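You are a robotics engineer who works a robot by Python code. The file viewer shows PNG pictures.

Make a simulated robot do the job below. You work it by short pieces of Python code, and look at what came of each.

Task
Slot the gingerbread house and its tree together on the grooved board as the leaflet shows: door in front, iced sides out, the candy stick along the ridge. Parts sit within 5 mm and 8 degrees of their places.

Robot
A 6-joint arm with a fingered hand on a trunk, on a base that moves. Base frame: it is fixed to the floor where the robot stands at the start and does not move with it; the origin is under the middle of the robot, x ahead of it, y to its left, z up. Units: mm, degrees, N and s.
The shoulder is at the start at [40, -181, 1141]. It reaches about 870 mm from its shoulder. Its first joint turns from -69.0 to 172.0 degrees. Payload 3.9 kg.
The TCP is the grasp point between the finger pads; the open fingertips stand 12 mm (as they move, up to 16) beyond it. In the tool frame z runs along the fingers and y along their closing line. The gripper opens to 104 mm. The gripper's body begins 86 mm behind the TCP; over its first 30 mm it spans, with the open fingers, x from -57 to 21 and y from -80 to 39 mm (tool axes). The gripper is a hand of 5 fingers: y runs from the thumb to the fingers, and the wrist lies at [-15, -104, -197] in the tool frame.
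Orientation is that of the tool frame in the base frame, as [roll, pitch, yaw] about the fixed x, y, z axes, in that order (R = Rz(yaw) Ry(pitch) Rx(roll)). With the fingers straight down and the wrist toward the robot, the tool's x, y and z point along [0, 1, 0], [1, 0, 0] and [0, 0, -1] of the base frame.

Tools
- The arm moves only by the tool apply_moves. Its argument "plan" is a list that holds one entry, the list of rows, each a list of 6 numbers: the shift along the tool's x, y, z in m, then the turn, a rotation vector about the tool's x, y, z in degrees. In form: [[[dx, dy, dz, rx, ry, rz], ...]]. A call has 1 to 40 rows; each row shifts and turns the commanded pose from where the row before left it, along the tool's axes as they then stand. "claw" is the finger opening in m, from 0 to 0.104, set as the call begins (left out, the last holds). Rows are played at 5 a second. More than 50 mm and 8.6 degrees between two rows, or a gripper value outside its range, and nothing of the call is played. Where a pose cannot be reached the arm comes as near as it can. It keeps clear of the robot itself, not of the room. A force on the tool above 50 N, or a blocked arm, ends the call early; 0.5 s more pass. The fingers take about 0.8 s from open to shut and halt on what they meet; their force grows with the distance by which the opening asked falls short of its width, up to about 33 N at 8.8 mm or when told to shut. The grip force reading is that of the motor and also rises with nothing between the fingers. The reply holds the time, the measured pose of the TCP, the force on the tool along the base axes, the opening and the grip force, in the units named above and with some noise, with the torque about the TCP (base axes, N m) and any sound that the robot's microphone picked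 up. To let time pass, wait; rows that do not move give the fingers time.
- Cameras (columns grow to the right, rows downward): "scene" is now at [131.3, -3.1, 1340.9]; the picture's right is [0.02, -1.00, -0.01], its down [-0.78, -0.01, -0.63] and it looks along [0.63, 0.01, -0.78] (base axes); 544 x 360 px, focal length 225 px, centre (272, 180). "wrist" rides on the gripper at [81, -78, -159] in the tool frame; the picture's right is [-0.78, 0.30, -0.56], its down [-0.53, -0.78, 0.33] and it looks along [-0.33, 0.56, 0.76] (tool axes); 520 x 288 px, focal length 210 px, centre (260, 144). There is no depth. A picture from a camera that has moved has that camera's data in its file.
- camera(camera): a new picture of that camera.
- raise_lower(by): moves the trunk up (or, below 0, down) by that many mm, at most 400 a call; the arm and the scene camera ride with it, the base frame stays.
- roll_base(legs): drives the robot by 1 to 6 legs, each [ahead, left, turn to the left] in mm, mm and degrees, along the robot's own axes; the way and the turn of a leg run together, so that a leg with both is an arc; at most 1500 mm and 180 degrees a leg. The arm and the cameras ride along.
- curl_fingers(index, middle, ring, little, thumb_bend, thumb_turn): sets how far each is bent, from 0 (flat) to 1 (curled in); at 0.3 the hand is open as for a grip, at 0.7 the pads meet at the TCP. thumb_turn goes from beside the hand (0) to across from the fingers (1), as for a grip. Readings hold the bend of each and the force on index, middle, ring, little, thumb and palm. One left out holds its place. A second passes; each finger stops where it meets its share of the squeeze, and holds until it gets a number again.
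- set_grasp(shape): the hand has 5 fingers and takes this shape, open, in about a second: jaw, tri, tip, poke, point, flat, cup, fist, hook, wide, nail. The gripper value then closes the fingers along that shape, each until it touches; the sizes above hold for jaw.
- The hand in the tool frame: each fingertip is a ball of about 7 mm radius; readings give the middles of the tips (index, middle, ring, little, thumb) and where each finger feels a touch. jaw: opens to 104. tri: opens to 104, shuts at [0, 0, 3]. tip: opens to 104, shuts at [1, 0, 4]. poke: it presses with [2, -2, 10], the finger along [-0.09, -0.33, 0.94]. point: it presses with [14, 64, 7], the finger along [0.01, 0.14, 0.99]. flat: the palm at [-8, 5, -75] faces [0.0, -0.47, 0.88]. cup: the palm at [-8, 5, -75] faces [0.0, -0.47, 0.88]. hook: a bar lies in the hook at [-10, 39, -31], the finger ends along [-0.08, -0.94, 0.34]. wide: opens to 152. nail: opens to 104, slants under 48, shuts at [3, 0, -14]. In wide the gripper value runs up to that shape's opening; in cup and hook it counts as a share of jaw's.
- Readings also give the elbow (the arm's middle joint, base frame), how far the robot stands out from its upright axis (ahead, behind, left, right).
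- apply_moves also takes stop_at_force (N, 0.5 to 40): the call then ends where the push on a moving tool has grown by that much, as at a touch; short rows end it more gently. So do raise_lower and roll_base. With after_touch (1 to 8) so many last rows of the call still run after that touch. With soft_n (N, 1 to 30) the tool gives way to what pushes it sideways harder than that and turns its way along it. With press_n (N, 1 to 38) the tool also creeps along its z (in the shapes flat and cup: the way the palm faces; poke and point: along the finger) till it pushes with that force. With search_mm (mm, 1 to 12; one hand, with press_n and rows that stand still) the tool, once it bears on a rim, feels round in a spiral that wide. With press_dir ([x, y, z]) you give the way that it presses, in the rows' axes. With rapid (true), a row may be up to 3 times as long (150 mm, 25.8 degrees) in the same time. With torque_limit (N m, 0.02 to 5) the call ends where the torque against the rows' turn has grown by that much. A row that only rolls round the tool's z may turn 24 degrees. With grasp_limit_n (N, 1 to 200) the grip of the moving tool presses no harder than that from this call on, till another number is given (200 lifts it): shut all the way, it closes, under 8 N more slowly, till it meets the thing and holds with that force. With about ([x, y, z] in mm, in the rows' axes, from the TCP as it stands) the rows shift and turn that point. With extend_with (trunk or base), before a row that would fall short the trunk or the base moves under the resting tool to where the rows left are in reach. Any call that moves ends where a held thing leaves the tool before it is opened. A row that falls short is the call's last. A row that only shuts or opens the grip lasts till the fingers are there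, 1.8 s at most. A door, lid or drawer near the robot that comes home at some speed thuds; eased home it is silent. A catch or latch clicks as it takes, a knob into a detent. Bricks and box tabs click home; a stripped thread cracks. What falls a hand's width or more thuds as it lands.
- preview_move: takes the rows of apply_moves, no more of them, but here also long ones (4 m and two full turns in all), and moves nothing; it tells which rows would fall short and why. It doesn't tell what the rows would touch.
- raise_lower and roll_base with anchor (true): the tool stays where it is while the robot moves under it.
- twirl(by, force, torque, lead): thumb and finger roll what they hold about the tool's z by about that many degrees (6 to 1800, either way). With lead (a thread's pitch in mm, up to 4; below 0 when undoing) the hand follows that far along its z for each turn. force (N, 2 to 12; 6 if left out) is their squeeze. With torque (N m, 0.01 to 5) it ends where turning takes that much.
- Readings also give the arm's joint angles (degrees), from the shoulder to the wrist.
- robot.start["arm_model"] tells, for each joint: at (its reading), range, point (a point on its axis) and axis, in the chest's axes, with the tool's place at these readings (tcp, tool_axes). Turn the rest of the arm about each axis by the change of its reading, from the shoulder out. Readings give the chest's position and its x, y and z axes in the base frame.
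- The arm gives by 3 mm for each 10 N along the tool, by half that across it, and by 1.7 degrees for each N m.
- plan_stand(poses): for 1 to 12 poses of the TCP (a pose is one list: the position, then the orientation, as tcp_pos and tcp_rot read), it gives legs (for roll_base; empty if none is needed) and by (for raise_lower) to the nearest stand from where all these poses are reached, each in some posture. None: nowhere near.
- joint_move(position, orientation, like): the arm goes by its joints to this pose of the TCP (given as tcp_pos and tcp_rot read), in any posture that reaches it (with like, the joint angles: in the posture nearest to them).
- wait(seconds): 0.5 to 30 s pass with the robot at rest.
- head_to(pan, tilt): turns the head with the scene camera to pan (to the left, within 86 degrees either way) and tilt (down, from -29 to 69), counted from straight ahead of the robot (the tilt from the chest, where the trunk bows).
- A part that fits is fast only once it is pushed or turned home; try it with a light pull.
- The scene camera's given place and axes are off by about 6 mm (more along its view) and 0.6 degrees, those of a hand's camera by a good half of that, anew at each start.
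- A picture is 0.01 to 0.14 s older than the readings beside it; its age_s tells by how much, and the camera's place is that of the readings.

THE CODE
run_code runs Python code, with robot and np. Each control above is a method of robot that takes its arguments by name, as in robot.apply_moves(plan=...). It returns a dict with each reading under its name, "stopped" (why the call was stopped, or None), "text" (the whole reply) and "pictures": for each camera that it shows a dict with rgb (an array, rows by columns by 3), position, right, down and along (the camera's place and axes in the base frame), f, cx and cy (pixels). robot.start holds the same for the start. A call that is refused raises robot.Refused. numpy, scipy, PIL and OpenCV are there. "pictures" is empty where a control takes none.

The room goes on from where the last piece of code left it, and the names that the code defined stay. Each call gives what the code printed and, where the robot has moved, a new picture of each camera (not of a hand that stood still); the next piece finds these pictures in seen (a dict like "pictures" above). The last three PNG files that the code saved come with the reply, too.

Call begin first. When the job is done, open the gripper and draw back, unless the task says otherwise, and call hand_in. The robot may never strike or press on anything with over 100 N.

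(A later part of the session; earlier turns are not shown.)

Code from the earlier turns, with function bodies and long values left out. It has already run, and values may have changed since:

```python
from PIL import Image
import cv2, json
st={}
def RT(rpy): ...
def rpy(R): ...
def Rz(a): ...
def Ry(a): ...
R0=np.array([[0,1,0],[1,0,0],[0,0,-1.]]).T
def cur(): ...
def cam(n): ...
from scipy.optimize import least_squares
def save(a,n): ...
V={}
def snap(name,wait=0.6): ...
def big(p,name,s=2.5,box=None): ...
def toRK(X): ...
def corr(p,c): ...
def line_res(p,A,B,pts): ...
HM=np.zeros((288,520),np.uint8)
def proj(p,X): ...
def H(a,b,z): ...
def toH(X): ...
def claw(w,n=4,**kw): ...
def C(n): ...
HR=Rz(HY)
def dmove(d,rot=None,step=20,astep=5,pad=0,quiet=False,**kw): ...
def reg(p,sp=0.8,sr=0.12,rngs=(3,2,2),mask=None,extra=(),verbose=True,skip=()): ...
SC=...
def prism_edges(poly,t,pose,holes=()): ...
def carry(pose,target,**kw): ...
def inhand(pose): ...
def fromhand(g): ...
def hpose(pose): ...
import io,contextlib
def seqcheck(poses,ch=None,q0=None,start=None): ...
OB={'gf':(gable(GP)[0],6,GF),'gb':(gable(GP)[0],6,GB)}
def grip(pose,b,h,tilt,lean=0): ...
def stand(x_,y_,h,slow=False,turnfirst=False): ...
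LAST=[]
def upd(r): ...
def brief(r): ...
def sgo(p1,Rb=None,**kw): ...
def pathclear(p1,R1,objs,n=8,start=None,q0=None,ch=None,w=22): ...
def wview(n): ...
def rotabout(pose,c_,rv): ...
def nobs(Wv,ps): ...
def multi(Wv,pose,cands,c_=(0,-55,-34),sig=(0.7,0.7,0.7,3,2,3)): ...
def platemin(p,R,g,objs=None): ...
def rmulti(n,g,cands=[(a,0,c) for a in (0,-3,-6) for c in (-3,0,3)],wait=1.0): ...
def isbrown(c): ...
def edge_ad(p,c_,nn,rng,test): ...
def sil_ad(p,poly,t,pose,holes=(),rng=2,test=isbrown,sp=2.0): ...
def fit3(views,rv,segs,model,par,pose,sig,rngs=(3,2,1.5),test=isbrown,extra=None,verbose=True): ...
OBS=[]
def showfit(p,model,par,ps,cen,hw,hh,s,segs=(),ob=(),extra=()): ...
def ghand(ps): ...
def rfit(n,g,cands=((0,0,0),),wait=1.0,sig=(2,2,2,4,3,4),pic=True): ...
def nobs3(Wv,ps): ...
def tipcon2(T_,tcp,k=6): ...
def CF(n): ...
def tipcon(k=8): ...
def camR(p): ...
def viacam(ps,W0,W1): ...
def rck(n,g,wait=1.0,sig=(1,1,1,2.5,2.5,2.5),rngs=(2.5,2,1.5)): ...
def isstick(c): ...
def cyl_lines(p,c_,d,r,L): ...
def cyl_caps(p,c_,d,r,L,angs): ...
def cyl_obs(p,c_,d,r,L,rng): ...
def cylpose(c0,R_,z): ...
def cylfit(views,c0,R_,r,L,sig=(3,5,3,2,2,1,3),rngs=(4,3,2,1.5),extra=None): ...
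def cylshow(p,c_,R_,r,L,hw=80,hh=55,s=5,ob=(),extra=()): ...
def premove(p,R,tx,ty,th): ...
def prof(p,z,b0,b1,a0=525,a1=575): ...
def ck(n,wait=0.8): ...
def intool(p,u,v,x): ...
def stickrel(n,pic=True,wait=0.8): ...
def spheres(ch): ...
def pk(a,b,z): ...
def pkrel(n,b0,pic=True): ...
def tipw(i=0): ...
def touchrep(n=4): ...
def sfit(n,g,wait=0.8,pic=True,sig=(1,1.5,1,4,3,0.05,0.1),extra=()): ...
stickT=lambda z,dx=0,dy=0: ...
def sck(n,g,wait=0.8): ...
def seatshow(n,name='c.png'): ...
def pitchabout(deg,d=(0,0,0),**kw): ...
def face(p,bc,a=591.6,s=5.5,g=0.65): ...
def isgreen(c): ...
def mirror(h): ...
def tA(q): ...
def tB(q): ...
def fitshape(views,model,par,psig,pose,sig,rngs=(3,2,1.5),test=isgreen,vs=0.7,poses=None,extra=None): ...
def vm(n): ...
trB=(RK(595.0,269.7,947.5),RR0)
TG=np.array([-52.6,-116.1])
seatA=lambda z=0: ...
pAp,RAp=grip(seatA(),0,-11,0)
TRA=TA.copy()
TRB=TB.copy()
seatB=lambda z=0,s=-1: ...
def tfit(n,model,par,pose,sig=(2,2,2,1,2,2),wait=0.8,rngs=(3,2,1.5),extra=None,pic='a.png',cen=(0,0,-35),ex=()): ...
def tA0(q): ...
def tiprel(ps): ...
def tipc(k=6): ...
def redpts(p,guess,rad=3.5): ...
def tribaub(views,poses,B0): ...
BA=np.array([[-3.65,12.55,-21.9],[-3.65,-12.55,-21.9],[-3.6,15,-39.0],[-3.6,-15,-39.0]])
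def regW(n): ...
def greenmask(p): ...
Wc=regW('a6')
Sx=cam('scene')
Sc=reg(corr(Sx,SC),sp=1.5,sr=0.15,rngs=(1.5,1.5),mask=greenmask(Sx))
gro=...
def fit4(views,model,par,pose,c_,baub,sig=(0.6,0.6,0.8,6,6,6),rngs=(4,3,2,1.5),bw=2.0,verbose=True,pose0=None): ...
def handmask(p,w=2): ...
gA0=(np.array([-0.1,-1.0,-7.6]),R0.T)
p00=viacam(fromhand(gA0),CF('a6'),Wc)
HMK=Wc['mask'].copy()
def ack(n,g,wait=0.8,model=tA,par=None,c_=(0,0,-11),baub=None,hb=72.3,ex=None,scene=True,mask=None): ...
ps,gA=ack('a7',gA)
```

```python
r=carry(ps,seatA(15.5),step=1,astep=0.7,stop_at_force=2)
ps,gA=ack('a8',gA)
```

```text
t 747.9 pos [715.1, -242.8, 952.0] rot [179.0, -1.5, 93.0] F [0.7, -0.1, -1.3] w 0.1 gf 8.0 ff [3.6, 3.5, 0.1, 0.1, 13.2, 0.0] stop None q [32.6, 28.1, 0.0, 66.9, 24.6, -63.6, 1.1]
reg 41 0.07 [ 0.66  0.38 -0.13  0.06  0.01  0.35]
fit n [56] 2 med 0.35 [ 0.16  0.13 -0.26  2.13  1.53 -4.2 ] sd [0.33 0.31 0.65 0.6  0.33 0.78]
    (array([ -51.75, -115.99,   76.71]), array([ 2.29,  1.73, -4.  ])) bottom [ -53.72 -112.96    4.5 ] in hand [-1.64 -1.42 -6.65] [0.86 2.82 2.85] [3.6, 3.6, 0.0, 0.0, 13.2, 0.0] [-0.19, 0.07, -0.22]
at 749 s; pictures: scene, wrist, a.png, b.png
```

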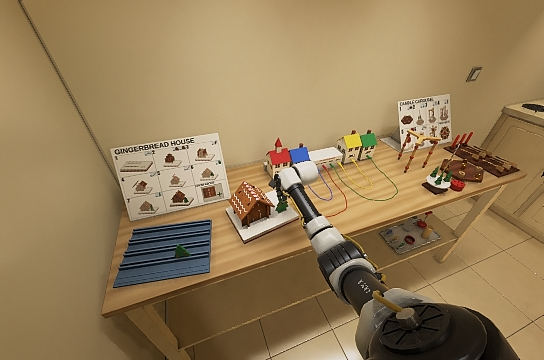

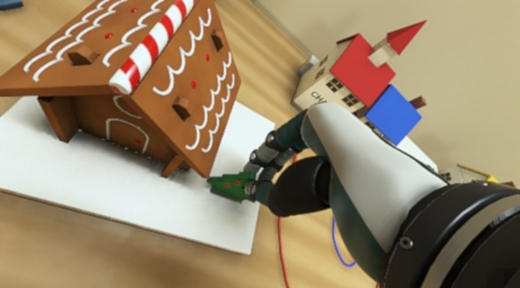

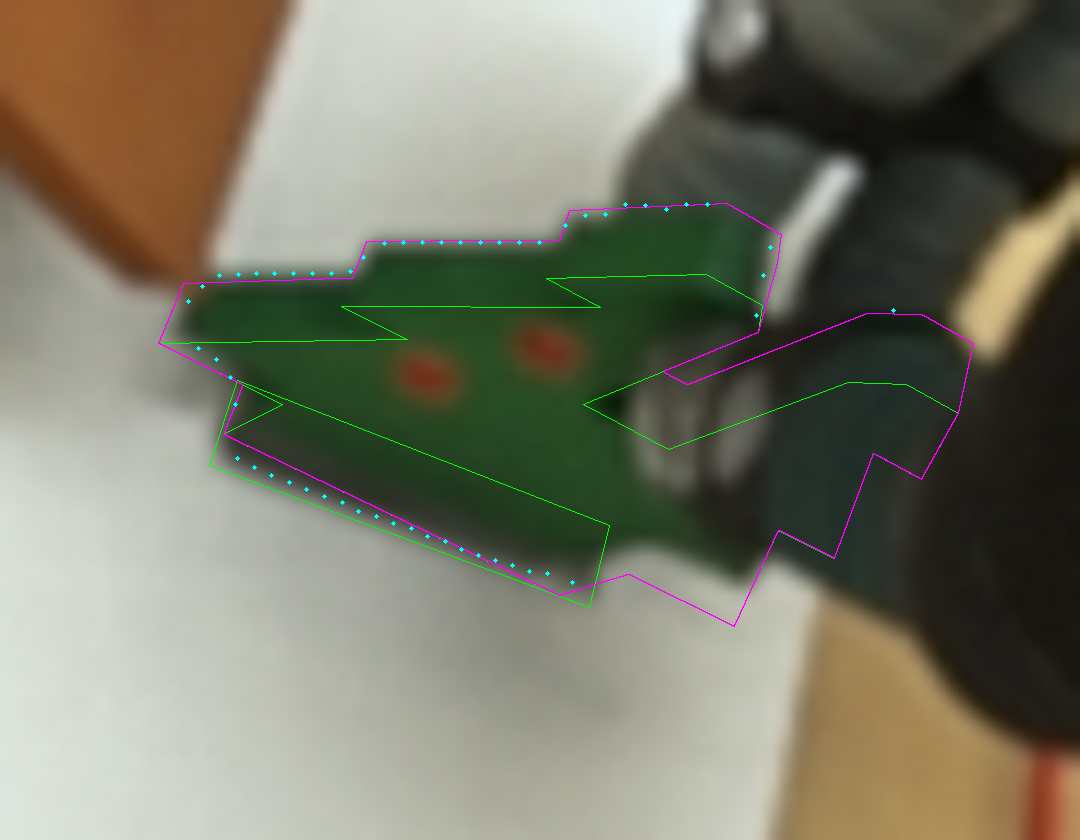

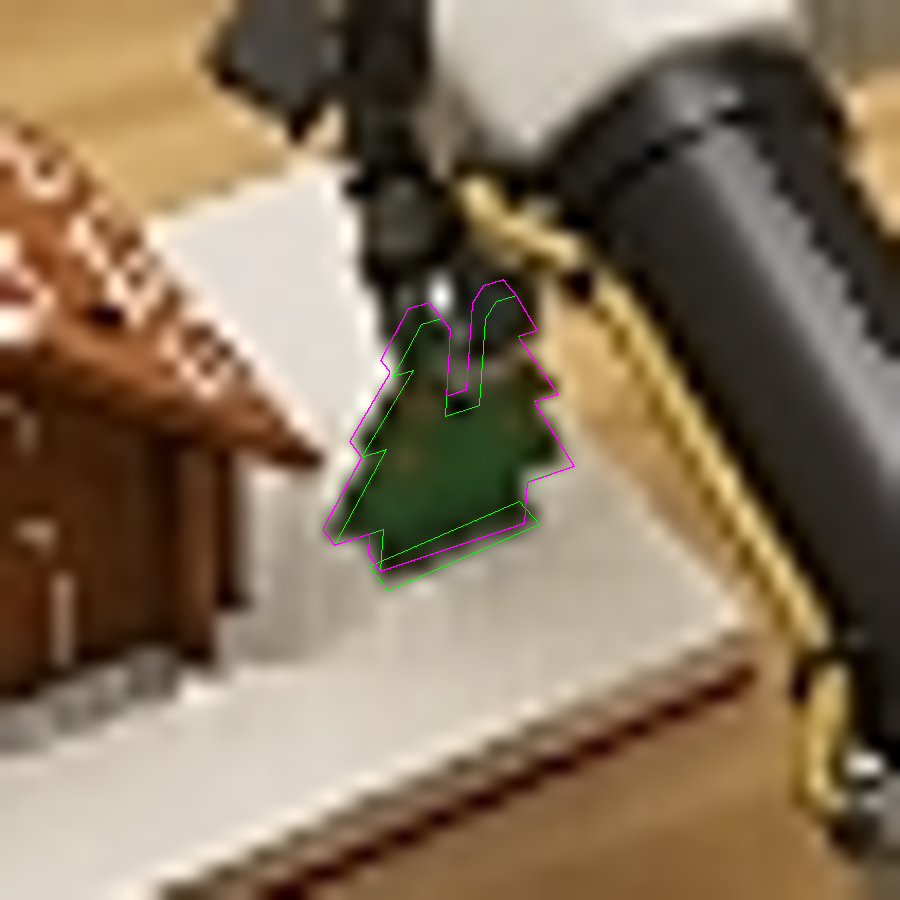

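```python
def gmask(Wc,base):
    m=base.copy();P=proj(Wc,np.array([H(TG[0]+a,TG[1]+b,0) for a,b in ((5.3,22),(5.3,-22),(-5.3,-22),(-5.3,22))]))
    cv2.fillPoly(m,[np.round(P-0.5).astype(np.int32)],1);return m
HMK=np.zeros((288,520),np.uint8);cv2.fillPoly(HMK,[np.array([[243,183],[252,180],[262,184],[275,175],[275,215],[258,204],[256,199],[243,194]])],1)
gA=(np.array([-1.4,-1.89,-6.93]),R0.T@RT([-1.13,1.3,7.06]))
for n in ('a7','a8'):
    Wc=regW(n);Wc['mask']=gmask(Wc,HMK)
    ps=fit4([Wc],tA,TRA,viacam(fromhand(gA) if n=='a8' else (V[n]['tcp'][0]+V[n]['tcp'][1]@gA[0],V[n]['tcp'][1]@gA[1]),CF(n),Wc),(0,0,-11),BA[[0,2]],sig=(0.5,0.5,0.5,2,2,2),rngs=(2,1.5,1.5))
    print(n,hpose(ps),'bottom',toH(ps[0]+ps[1]@[0,0,-72.3]))
save(showfit(Wc,tA,TRA,ps,(0,0,-45),45,35,12,(),OBS[0],gro),'a.png')
def gimg(n):
    a=V[n]['rgb'][160:210,200:270].astype(float);f=np.clip((a[...,1]-(a[...,0]+a[...,2])/2)*6,0,255).astype(np.uint8)
    return np.vstack([np.array(Image.fromarray(V[n]['rgb'][160:210,200:270]).resize((560,400),Image.BICUBIC)),np.repeat(np.array(Image.fromarray(f).resize((560,400),Image.BICUBIC))[...,None],3,2)])
save(np.hstack([gimg(n) for n in ('a6','a7','a8')]),'b.png')
```

```text
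reg 44 0.06 [ 0.41  0.8   0.19  0.03 -0.03  0.21]
fit n [35] 2 med 0.14 [ 0.03  0.04 -0.01 -0.36 -0.49  0.5 ] sd [0.24 0.26 0.44 0.56 0.38 0.55]
a7 (array([ -52.35, -116.15,   77.13]), array([0.9 , 1.28, 2.47])) bottom [ -54.02 -115.08    4.86]
reg 41 0.07 [ 0.66  0.38 -0.13  0.06  0.01  0.35]
fit n [37] 2 med 0.11 [ 0.27  0.41 -0.08  0.35 -1.34 -2.01] sd [0.25 0.25 0.44 0.57 0.35 0.45]
a8 (array([ -52.19, -115.35,   76.9 ]), array([ 0.59, -1.22, -1.85])) bottom [ -50.63 -114.66    4.62]
at 749 s; pictures: a.png, b.png
```

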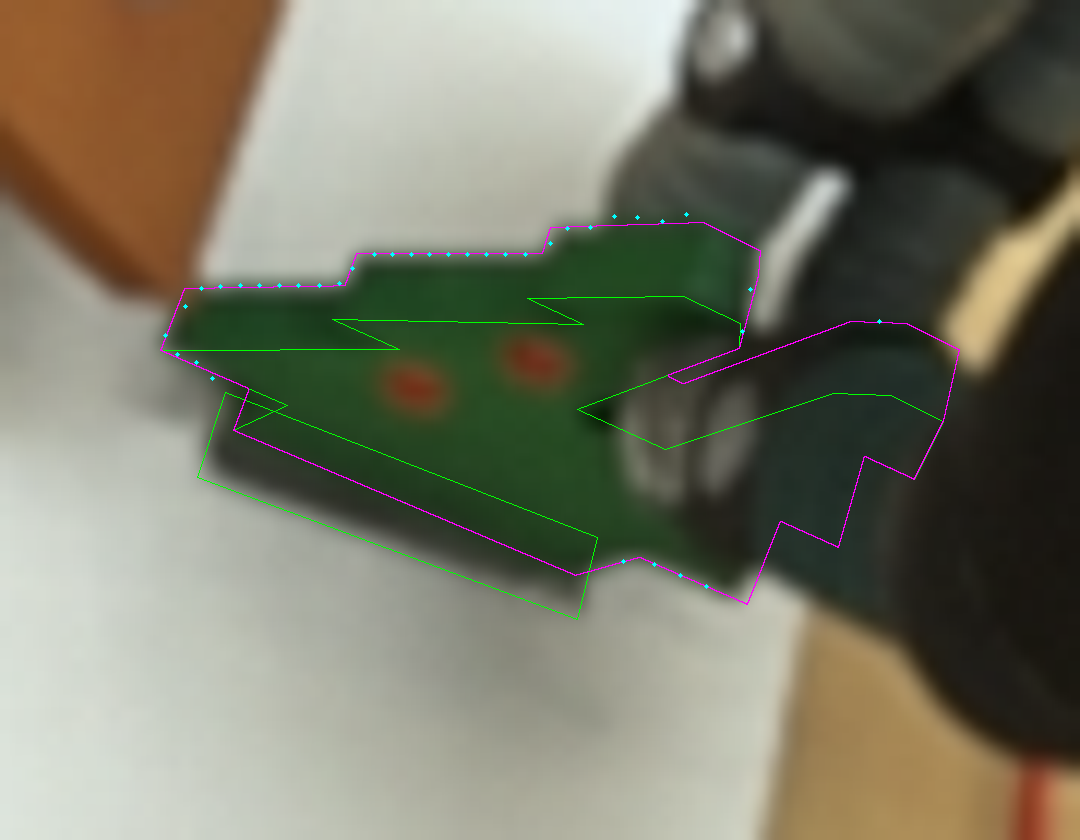

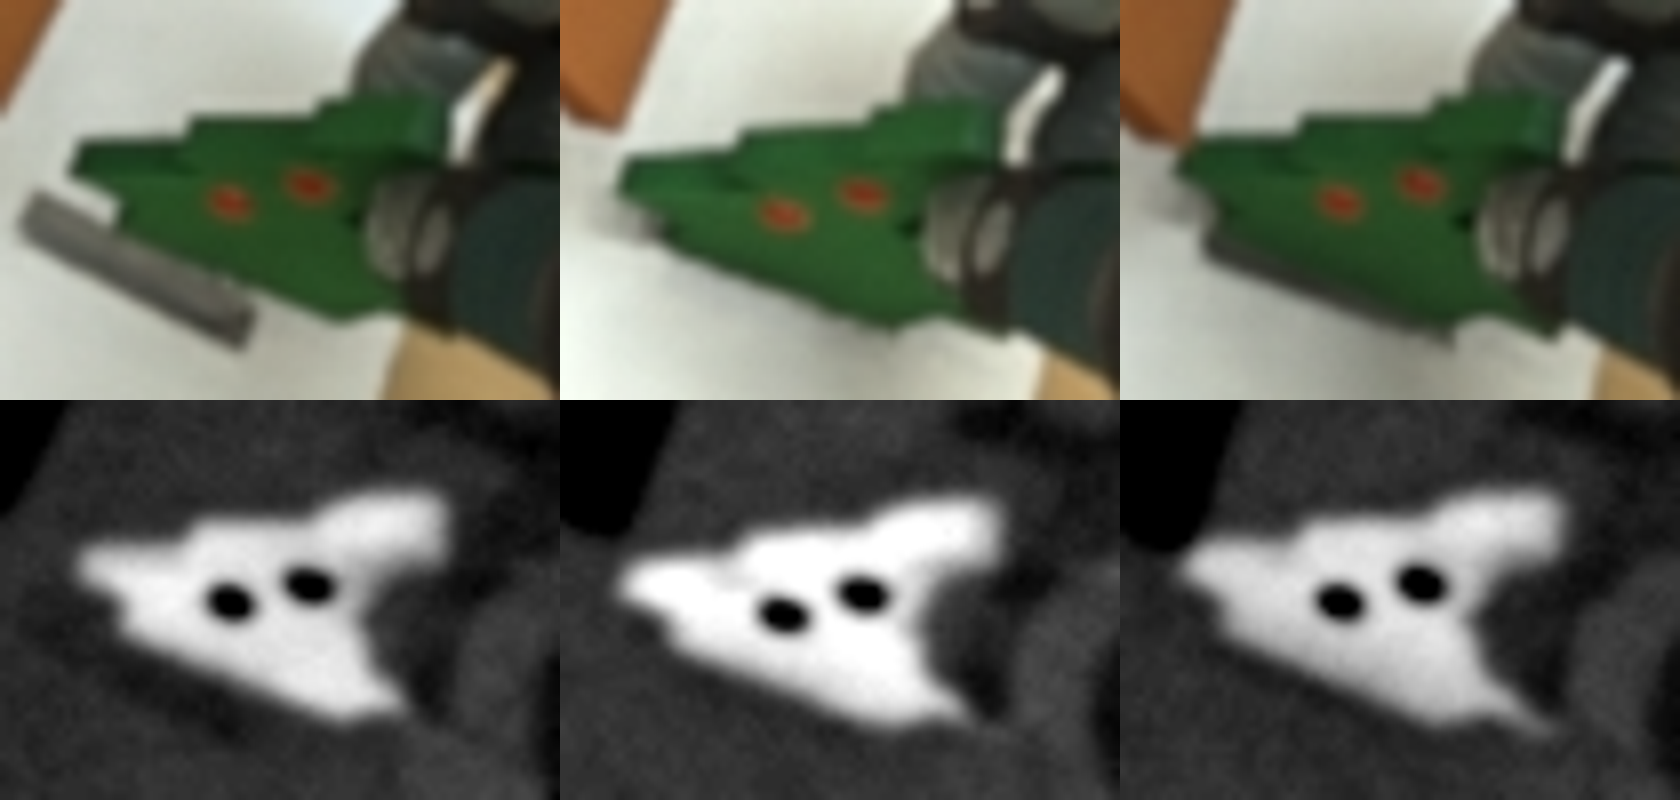

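```python
def ack(n,g,wait=0.8,model=tA,par=None,c_=(0,0,-11),baub=None,hb=72.3,ex=None,mask=None,gm=True,sig=(0.5,0.5,0.5,2,2,2),rngs=(2.5,2,1.5)):
    par=TRA if par is None else par;baub=BA[[0,2]] if baub is None else baub
    snap(n,wait);Wc=regW(n);Wc['mask']=HMK if mask is None else mask(Wc);Sx=cam('scene');V[n+'s']=Sx
    if gm:Wc['mask']=gmask(Wc,Wc['mask'])
    with contextlib.redirect_stdout(io.StringIO()):Sc=reg(corr(Sx,SC),sp=1.5,sr=0.15,rngs=(1.5,1.5),mask=greenmask(Sx))
    ps=fit4([Wc],model,par,viacam(fromhand(g),CF(n),Wc),c_,baub,sig=sig,rngs=rngs);ob=OBS[0]
    g=inhand(viacam(ps,Wc,CF(n)));print('   ',hpose(ps),'bottom',toH(ps[0]+ps[1]@[0,0,-hb]),'in hand',g[0],rpy(R0@g[1]),st['finger forces'],st['mean force'])
    ex=gro if ex is None else ex
    save(showfit(Wc,model,par,ps,(0,0,-45),45,35,12,(),ob,ex),'a.png');save(showfit(Sc,model,par,ps,(0,0,-45),25,25,18,(),(),ex),'b.png')
    LAST[:]=[Wc,Sc];return ps,g
gA=inhand(viacam(ps,Wc,CF('a8')))
r=dmove(HR@[-1.5,-1.3,-1.5],rot=Rz(1.0),step=1,astep=0.5,stop_at_force=2)
ps,gA=ack('a9',gA)
```

```text
t 749.6 pos [715.0, -243.9, 950.3] rot [179.2, -1.6, 94.0] F [0.1, -0.6, -0.4] w 0.1 gf 8.5 ff [3.6, 3.4, 0.0, 0.0, 13.3, 0.0] stop None q [32.7, 28.5, 0.0, 66.4, 25.9, -63.5, -0.3]
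reg 45 0.08 [ 0.3   0.31 -0.24  0.04  0.01  0.22]
fit n [36] 2 med 0.12 [ 0.02  0.01 -0.01  0.06  0.02 -0.08] sd [0.26 0.23 0.43 0.46 0.37 0.49]
    (array([ -52.99, -117.07,   75.2 ]), array([ 0.76, -1.1 , -1.03])) bottom [ -51.59 -116.14    2.92] in hand [-1.05 -1.91 -6.83] [-0.74 -0.06  5.  ] [3.5, 3.6, 0.0, 0.0, 13.5, 0.1] [0.01, 0.19, 0.21]
at 750 s; pictures: scene, wrist, a.png, b.png
```

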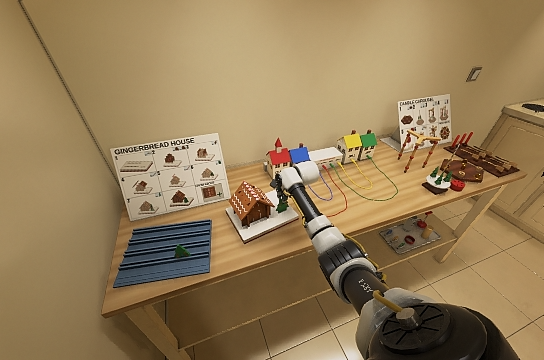

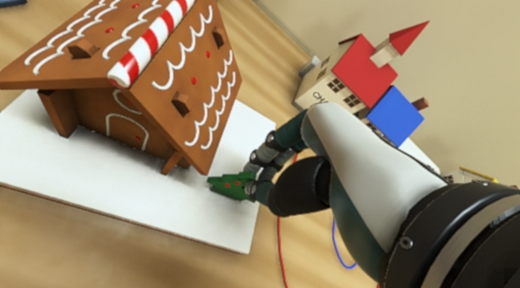

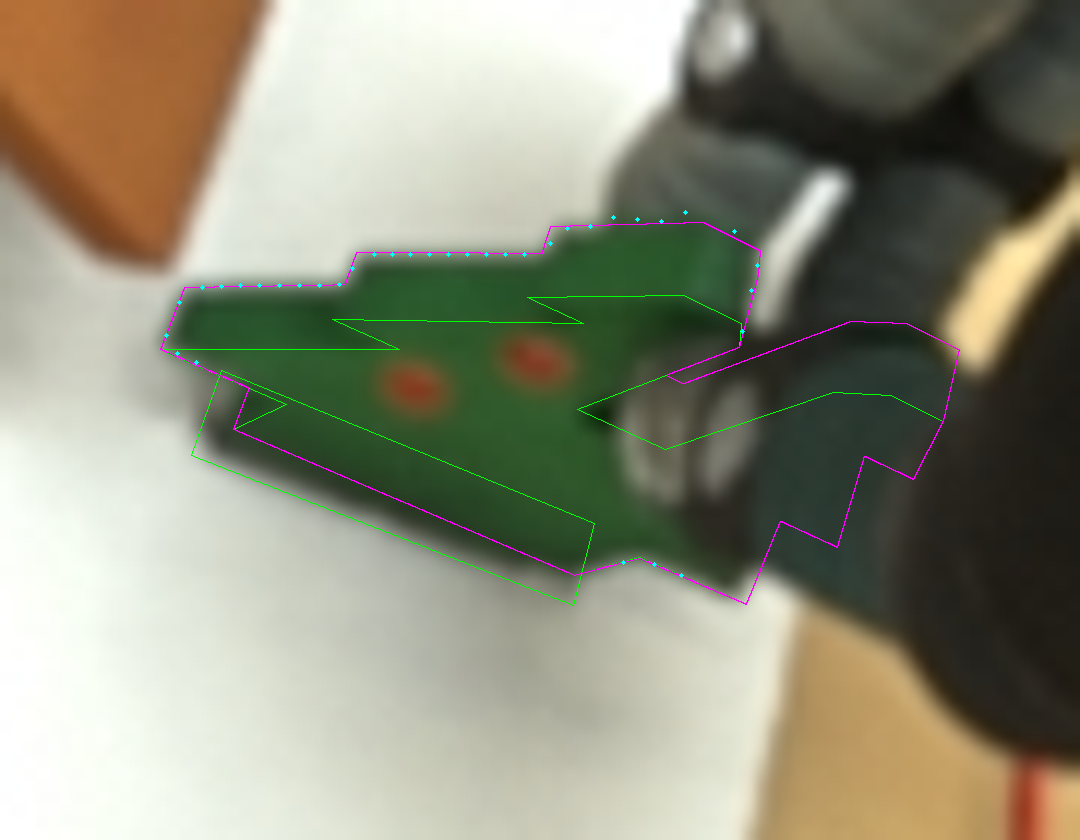

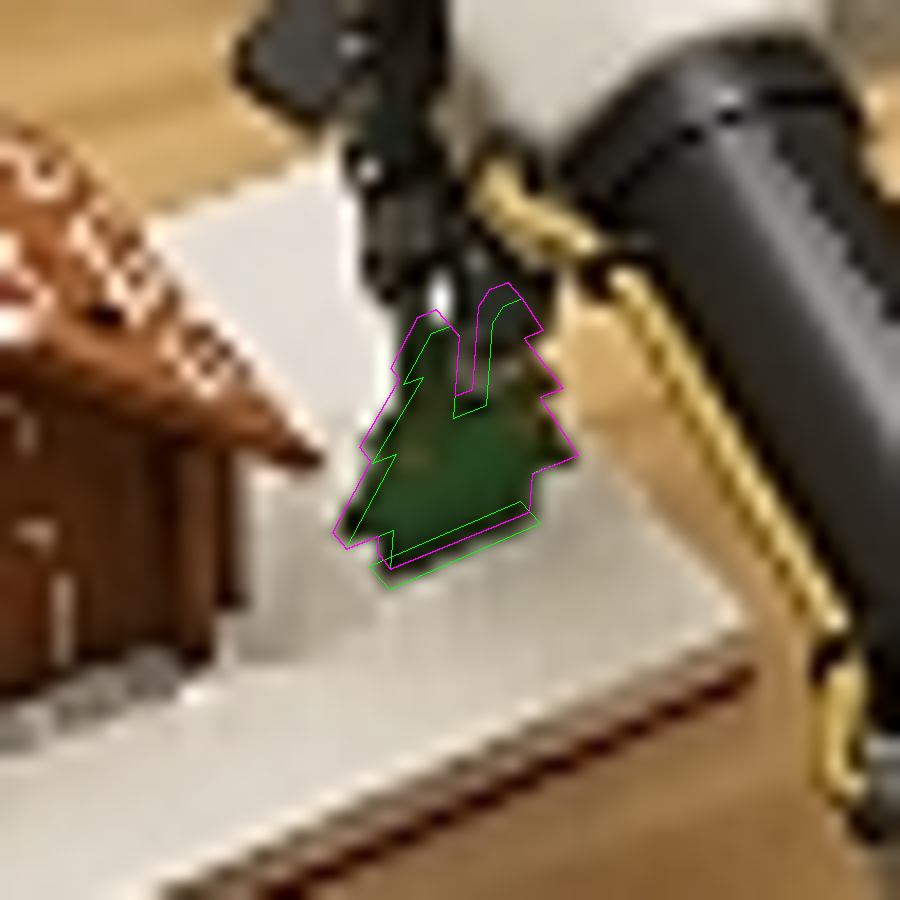

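```python
r=dmove(HR@[-0.8,0.1,-0.5],step=1,stop_at_force=2,quiet=True)
r=dmove([0,0,-7.5],step=0.8,stop_at_force=1.8)
ps,gA=ack('a10',gA)
```

```text
t 753.3 pos [713.5, -242.9, 943.5] rot [179.1, -1.6, 94.0] F [-0.2, 1.1, 0.8] w 0.1 gf 7.9 ff [3.5, 3.7, 0.1, 0.0, 13.1, 0.0] stop None q [32.1, 28.2, 0.0, 66.2, 25.7, -62.6, -0.3]
reg 46 0.09 [ 0.83 -0.16  0.2  -0.01 -0.03  0.31]
fit n [33] 2 med 0.15 [-0.1  -0.11  0.01 -0.89 -1.5   0.21] sd [0.27 0.27 0.44 0.59 0.38 0.69]
    (array([ -55.  , -115.85,   68.51]), array([-0.12, -2.58, -0.79])) bottom [ -51.74 -116.04   -3.72] in hand [-1.02 -2.3  -6.83] [-1.63 -1.56  5.24] [3.5, 3.6, 0.0, 0.0, 13.1, 0.1] [0.22, -0.23, -0.14]
at 754 s; pictures: scene, wrist, a.png, b.png
```

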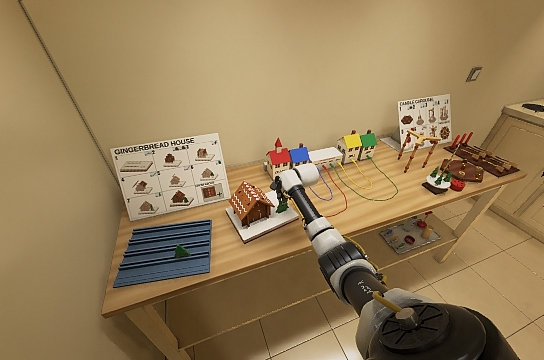

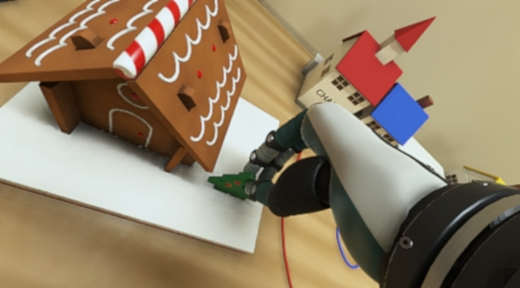

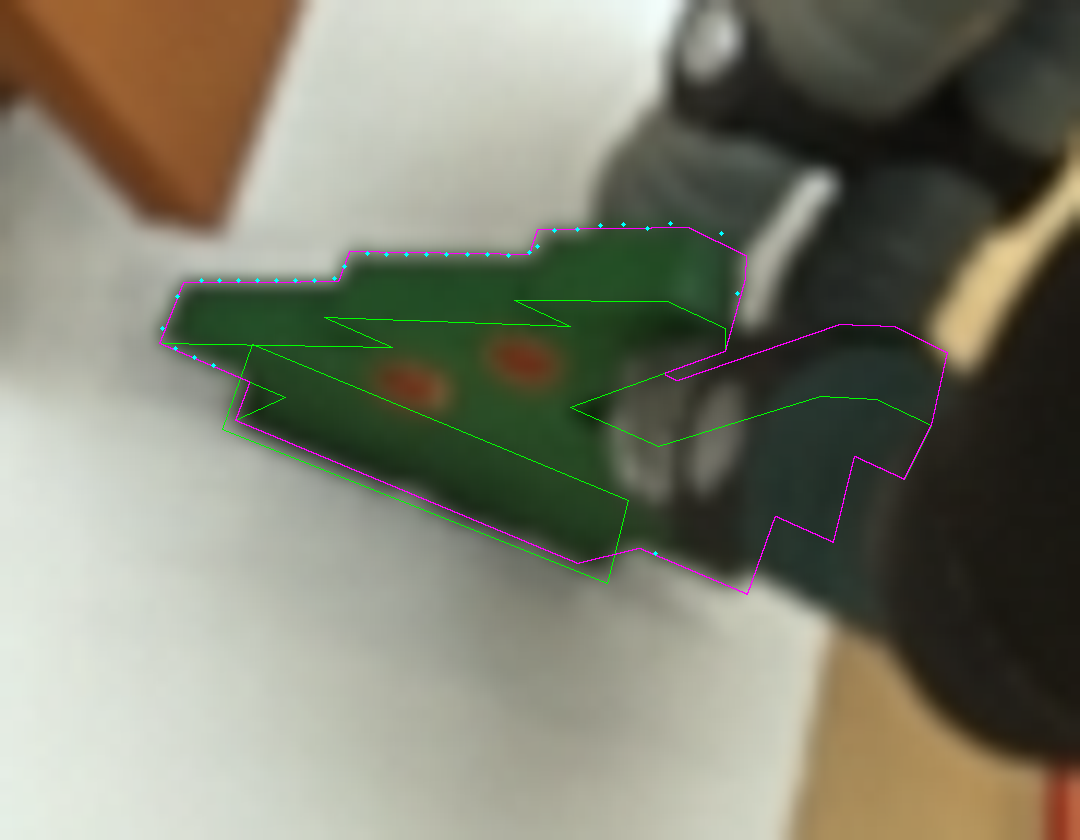

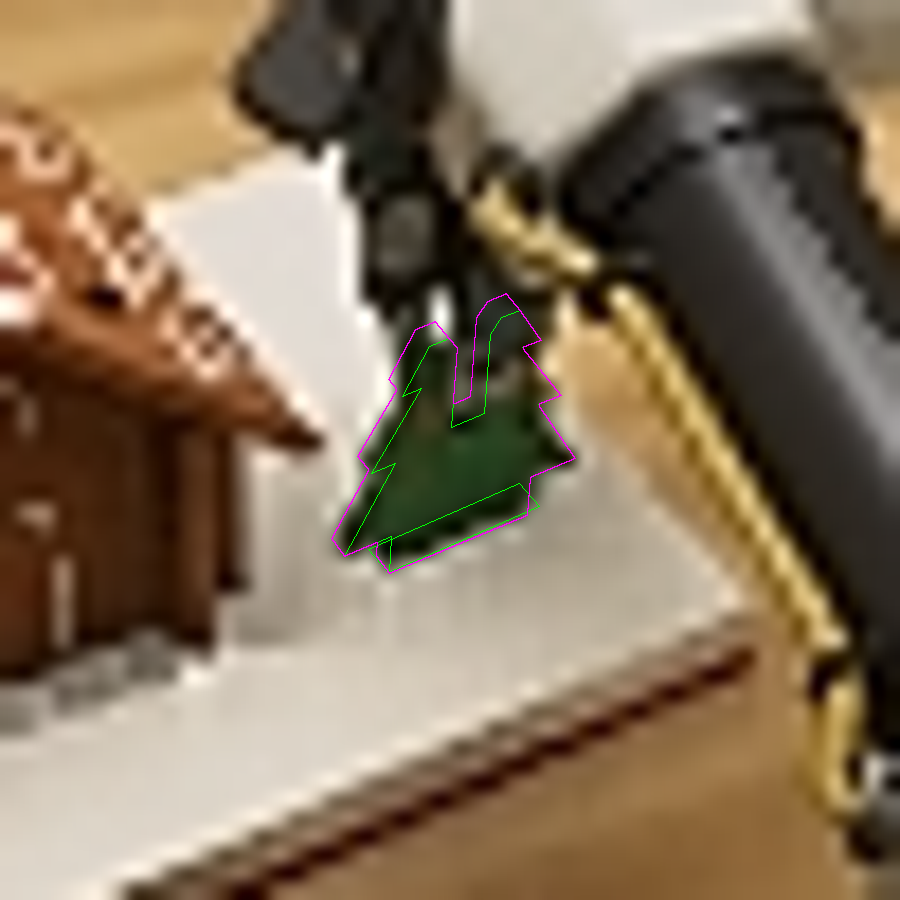

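```python
r=dmove(HR@[1.6,-0.1,-4],rot=HR@Ry(1.2)@HR.T,step=0.8,astep=0.5,stop_at_force=2)
if not r['stopped']:r=dmove([0,0,-7],step=0.5,stop_at_force=1.8)
ps,gA=ack('a11',gA)
```

```text
t 755.8 pos [715.3, -243.9, 937.2] rot [-179.7, -1.1, 93.9] F [0.1, -0.5, 0.1] w 0.1 gf 8.2 ff [3.5, 3.6, 0.0, 0.0, 13.4, 0.0] stop None q [33.6, 27.5, 0.0, 63.5, 24.7, -62.7, -1.3]
t 758.4 pos [715.0, -242.8, 935.2] rot [-179.6, -1.1, 93.9] F [0.1, -0.2, 0.8] w 0.1 gf 7.6 ff [3.7, 3.6, 0.0, 0.0, 13.9, 0.0] stop stopped in row 11: the force on the tool q [33.7, 27.3, 0.0, 62.9, 24.6, -62.2, -1.6]
reg 43 0.06 [ 0.45  0.11  0.22  0.03 -0.02  0.25]
fit n [32] 2 med 0.13 [-0.1   0.05 -0.04  0.59  0.88 -0.5 ] sd [0.32 0.27 0.45 0.56 0.57 1.26]
    (array([ -52.59, -116.37,   60.21]), array([ 0.08, -0.64, -1.26])) bottom [ -51.79 -116.29  -12.08] in hand [-1.08 -2.23 -6.8 ] [-1.03 -0.69  4.72] [3.6, 3.7, 0.0, 0.0, 14.1, 0.0] [0.15, 0.52, 0.41]
at 759 s; pictures: scene, wrist, a.png, b.png
```

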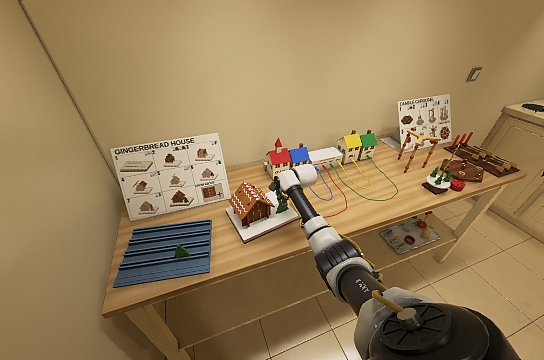

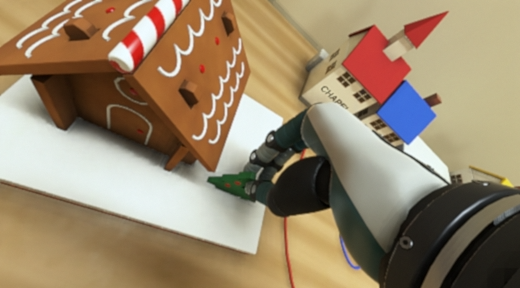

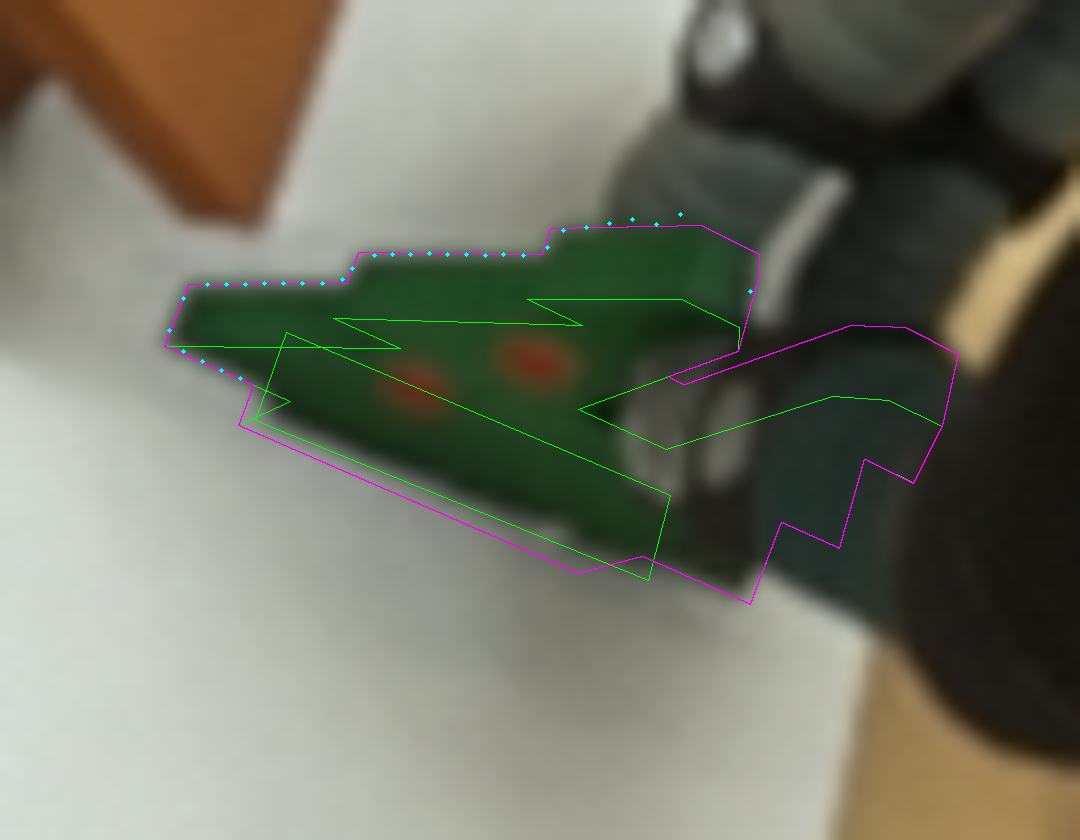

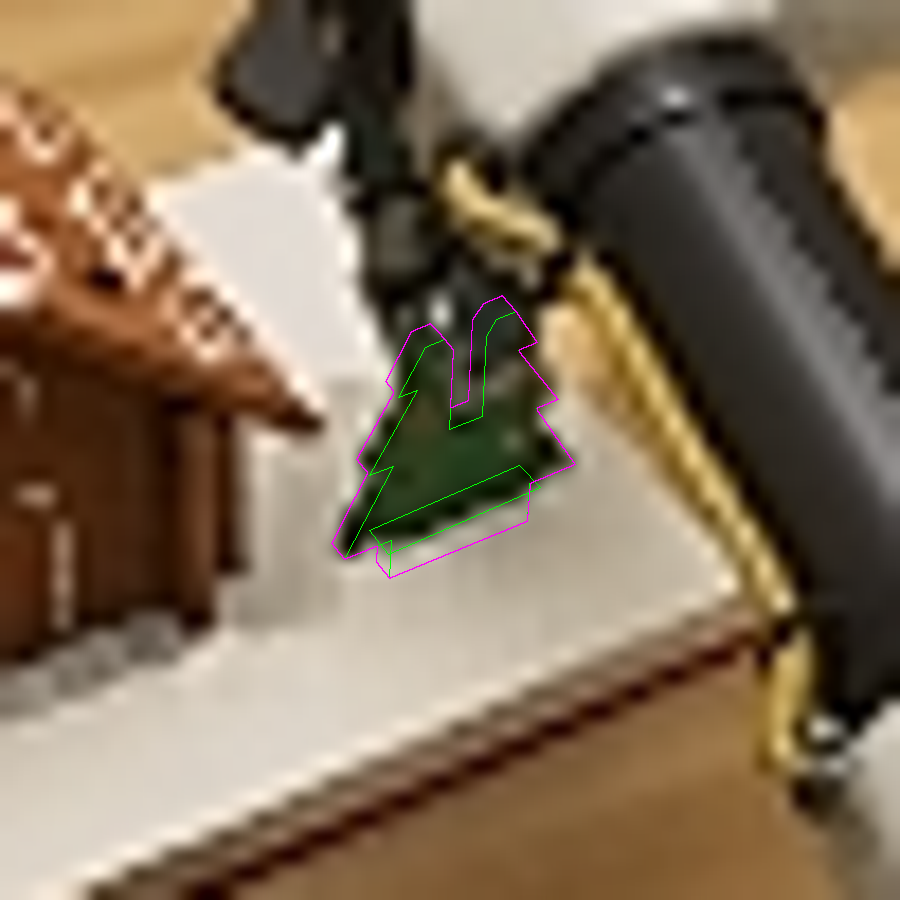

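```python
r=claw(0,5,grasp_limit_n=3);brief(r)
r=claw(6,4);brief(r)
r=claw(16,4);brief(r);print(st['fingertips'])
psA_=ps
def standfit(n,pose,model=tA,par=None,baub=None,c_=(0,0,-60),sig=(1.5,1.5,0.7,2,4,3),mask=None,wait=0.8,ex=()):
    par=TRA if par is None else par;baub=BA[[0,2]] if baub is None else baub
    snap(n,wait);Wc=regW(n);Wc['mask']=gmask(Wc,wview(n)['mask']*0 if mask is None else mask(Wc))
    ps=fit4([Wc],model,par,pose,c_,baub,sig=sig,rngs=(3,2,1.5));print('   ',hpose(ps))
    save(showfit(Wc,model,par,ps,(0,0,-40),45,35,12,(),OBS[0],ex),'a.png');LAST[:]=[Wc];return ps
ps=standfit('a12',psA_)
```

```text
t 760.7 pos [715.0, -243.1, 934.9] rot [-179.6, -1.1, 93.9] F [-0.1, 0.1, -0.6] w 2.3 gf 3.2 ff [1.3, 1.4, 0.1, 0.0, 12.1, 0.0] stop None q [33.7, 27.3, 0.0, 62.8, 24.6, -62.1, -1.6]
t 761.9 pos [715.0, -242.9, 934.9] rot [-179.6, -1.1, 93.9] F [-0.3, 0.1, 0.4] w 5.5 gf 0.0 ff [0.0, 0.0, 0.0, 0.0, 8.6, 0.0] stop None q [33.7, 27.3, 0.0, 62.9, 24.6, -62.1, -1.5]
t 763.1 pos [715.0, -243.2, 934.9] rot [-179.6, -1.1, 93.9] F [0.0, 0.1, 0.6] w 18.0 gf 0.2 ff [0.0, 0.1, 0.1, 0.1, 0.0, 0.0] stop None q [33.7, 27.3, 0.0, 62.8, 24.6, -62.1, -1.6]
[[9.1, 15.1, 4.3], [-7.5, 15.2, 3.2], [-24.7, -6.5, -54.8], [-36.3, -8.5, -62.2], [0.5, -16.2, 3.2]]
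reg 46 0.07 [ 0.39  0.21  0.06  0.02 -0.03  0.24]
fit n [47] 2 med 0.08 [-0.09 -0.61 -0.15 -0.69  0.5   0.64] sd [0.44 0.35 0.62 0.48 0.48 0.79]
    (array([ -52.15, -116.26,   60.06]), array([-0.62, -0.13, -0.62]))
at 764 s; pictures: scene, wrist, a.png
```

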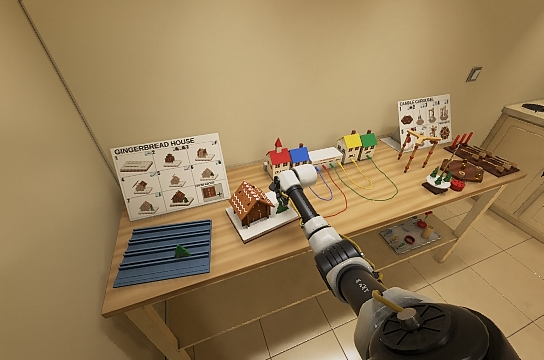

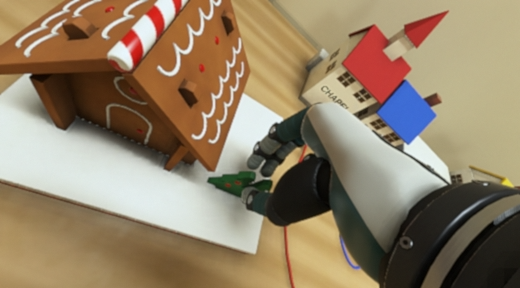

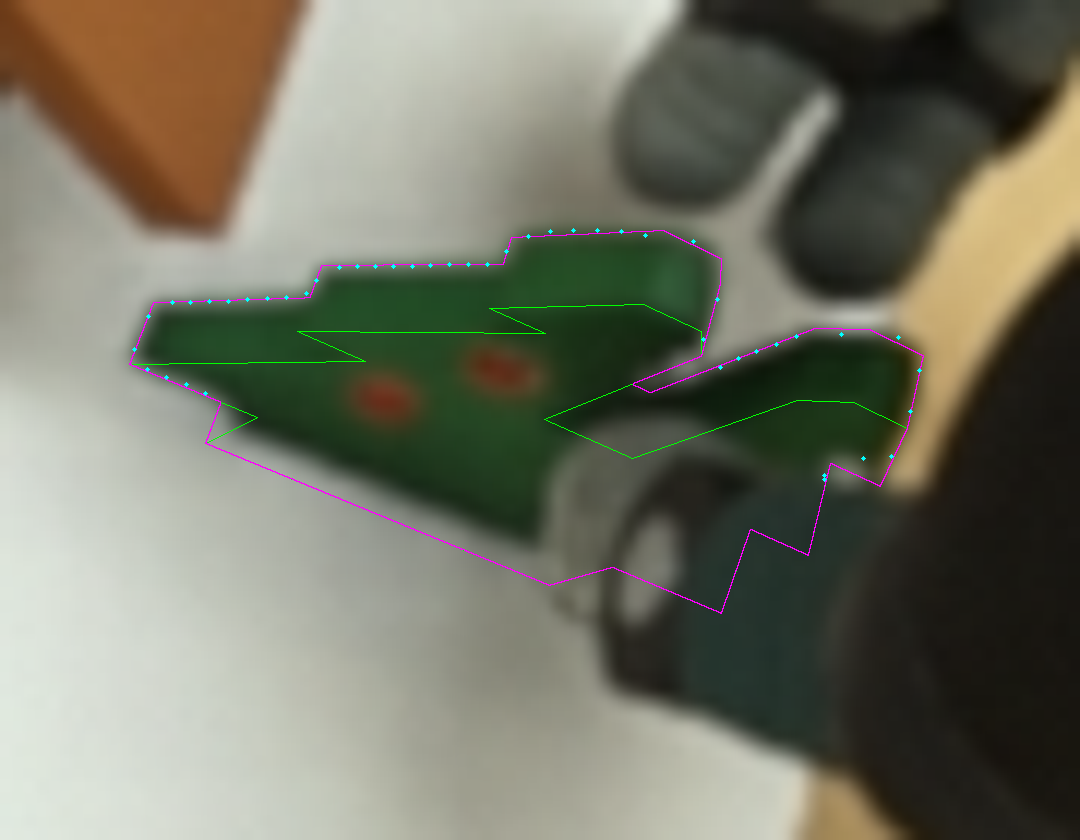

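```python
r=dmove([0,0,25],step=5,stop_at_force=2)
r=dmove([0,0,35],step=12)
ps2=standfit('a13',ps)
bx,by,bh=st['robot x, y, heading']
pBk,RBk=grip(trB,0,-22,0)
pa,Ra_=premove(pBk+[0,0,130],RBk,bx,by,46);print(pa,toH(pa),rpy(Ra_))
p1=cur()[0]+[-10,0,65];seqcheck([(p1,cur()[1]),(pa,Ra_)])
OB['tA']=(tA(TRA)[0],6,ps2)
pathclear(pa,Ra_,OB,start=(p1,cur()[1]),w=18)
```

```text
t 765.5 pos [713.4, -242.9, 960.9] rot [-179.6, -1.0, 93.9] F [-0.4, -0.7, 0.0] w 16.8 gf 0.1 ff [0.0, 0.1, 0.1, 0.0, 0.0, 0.0] stop None q [33.7, 28.5, 0.0, 67.1, 24.9, -66.3, 0.0]
t 766.5 pos [714.0, -242.6, 994.9] rot [-179.8, -1.2, 93.9] F [-0.7, 0.2, 0.7] w 16.8 gf 0.0 ff [0.0, 0.1, 0.1, 0.1, 0.1, 0.0] stop None q [34.8, 29.7, 0.0, 71.3, 25.4, -71.3, 1.3]
reg 53 0.11 [ 0.46 -0.16 -0.11 -0.    0.01  0.08]
fit n [31] 2 med 0.1 [ 0.29  0.03 -0.13  0.48 -0.19  0.77] sd [0.35 0.46 0.68 0.67 0.44 0.56]
    (array([ -52.07, -116.74,   59.93]), array([-0.14, -0.32,  0.15]))
[ 593.11 -168.57 1059.  ] [-158.31  -20.45  176.77] [180.     0.    48.53]
   [ 704.  -242.8 1059.6] 34.5 [ 36.76  32.65  78.87  27.64 -80.49   4.11]
   [ 593.11 -168.57 1059.  ] 10.5 [  25.67   11.07  102.76  -19.54 -104.5    44.21]
arm (242, 'stick', 'drum', np.float64(0.25)) hand (72.1, 'stick', 'index', np.float64(0.62)) q [  26.   11.  103.  -20. -105.   44.]
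at 767 s; pictures: scene, wrist, a.png
```

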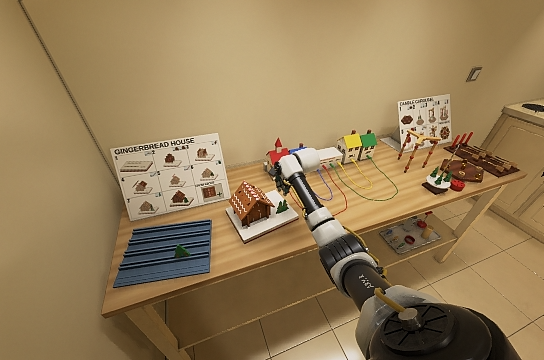

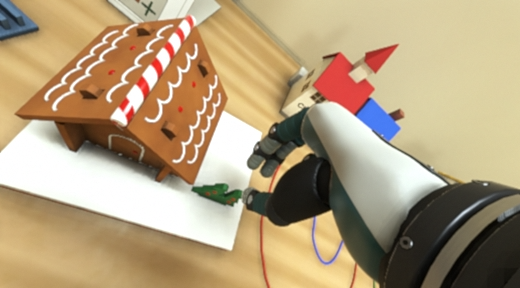

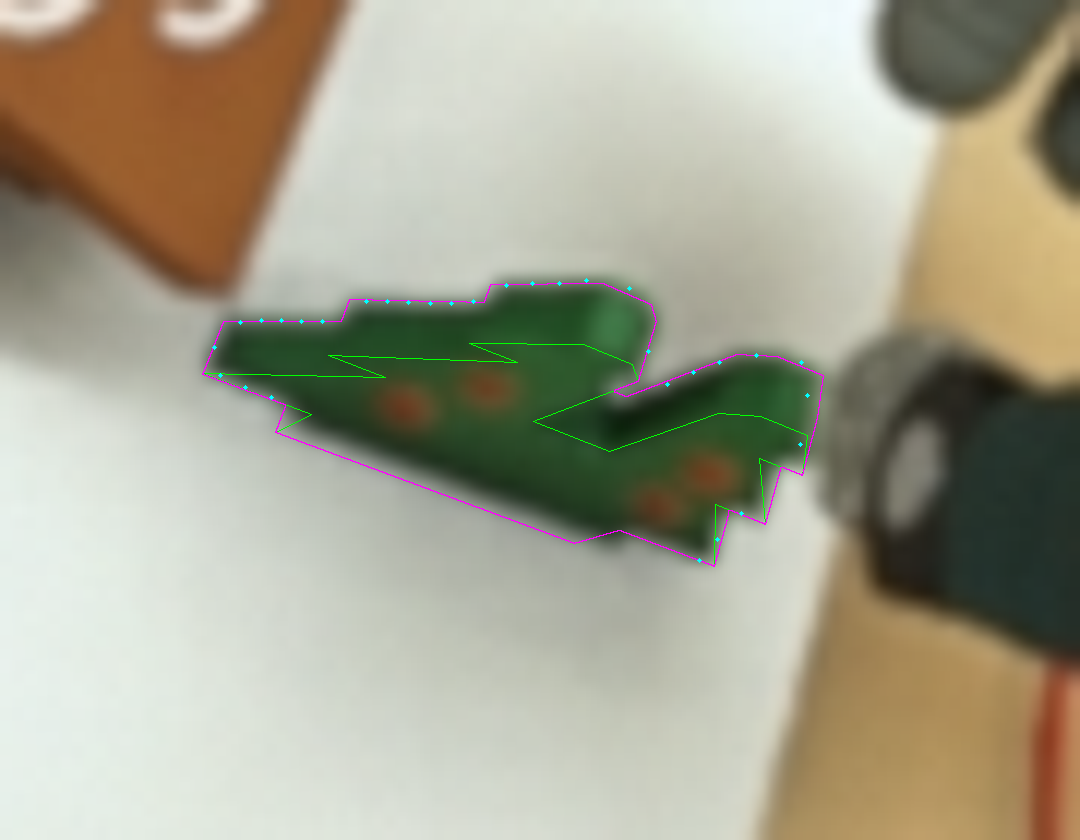

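```python
r=sgo(p1,cur()[1],step=20)
r=sgo(pa,Ra_,step=20,astep=5)
snap('a14',0.8);big(V['a14'],'w.png',5,(100,20,330,200))
r=stand(bx,by,46,turnfirst=True)
r=sgo(pBk+[0,0,55],RBk,step=15)
def tB0(q):
    q=np.array(q,float).copy();q[7]=27.5;q[8]=67;q[9]=q[11]+0.1;q[10]=0.2;return tB(q)
ps=tfit('b1_',tB0,TRB,trB,sig=(2,2,0.7,0.3,0.3,1));print(toRK(ps[0]),toRK(cur()[0]));L=tiprel(ps)
```

```text
t 768.6 pos [704.8, -243.9, 1061.2] rot [-179.7, -1.2, 93.9] F [-0.2, 0.7, 0.7] w 16.8 gf 0.1 ff [0.0, 0.1, 0.0, 0.1, 0.1, 0.1] stop None q [36.5, 32.9, 0.0, 80.0, 27.5, -81.1, 4.5]
t 771.0 pos [592.8, -168.1, 1058.4] rot [179.8, -0.1, 48.3] F [-0.8, -0.2, -0.5] w 16.8 gf 0.1 ff [0.0, 0.0, 0.0, 0.0, 0.0, 0.0] stop None q [25.5, 10.8, 0.0, 103.2, -20.2, -104.6, 44.3]
t 773.9 pos [631.8, 168.5, 1057.9] rot [179.9, 0.0, 80.7] F [-0.6, 0.2, 0.0] w 16.8 gf 0.1 ff [0.0, 0.0, 0.0, 0.0, 0.1, 0.1] stop None q [25.5, 10.8, 0.0, 103.3, -20.1, -104.7, 44.2]
[29.7, 64.7, 46.9]
t 776.1 pos [632.7, 163.7, 982.5] rot [180.0, -0.1, 80.1] F [-0.3, -0.5, 0.1] w 16.8 gf 0.0 ff [0.1, 0.1, 0.0, 0.0, 0.0, 0.0] stop None q [18.1, 10.7, 0.0, 98.2, -19.7, -93.9, 50.0]
fit n [36] 0 med 0.12 [-1.    1.78  0.04  0.25  0.04 -0.09] sd [0.37 0.55 0.68 0.69 0.24 0.55]
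[594.   271.48 947.54] [594.31 271.91 982.6 ]
tips in part [[15.3, 9.7, 30.7], [15.5, -6.9, 31.9], [-15.5, 0.4, 31.4]]
at 777 s; pictures: scene, wrist, w.png, a.png
```

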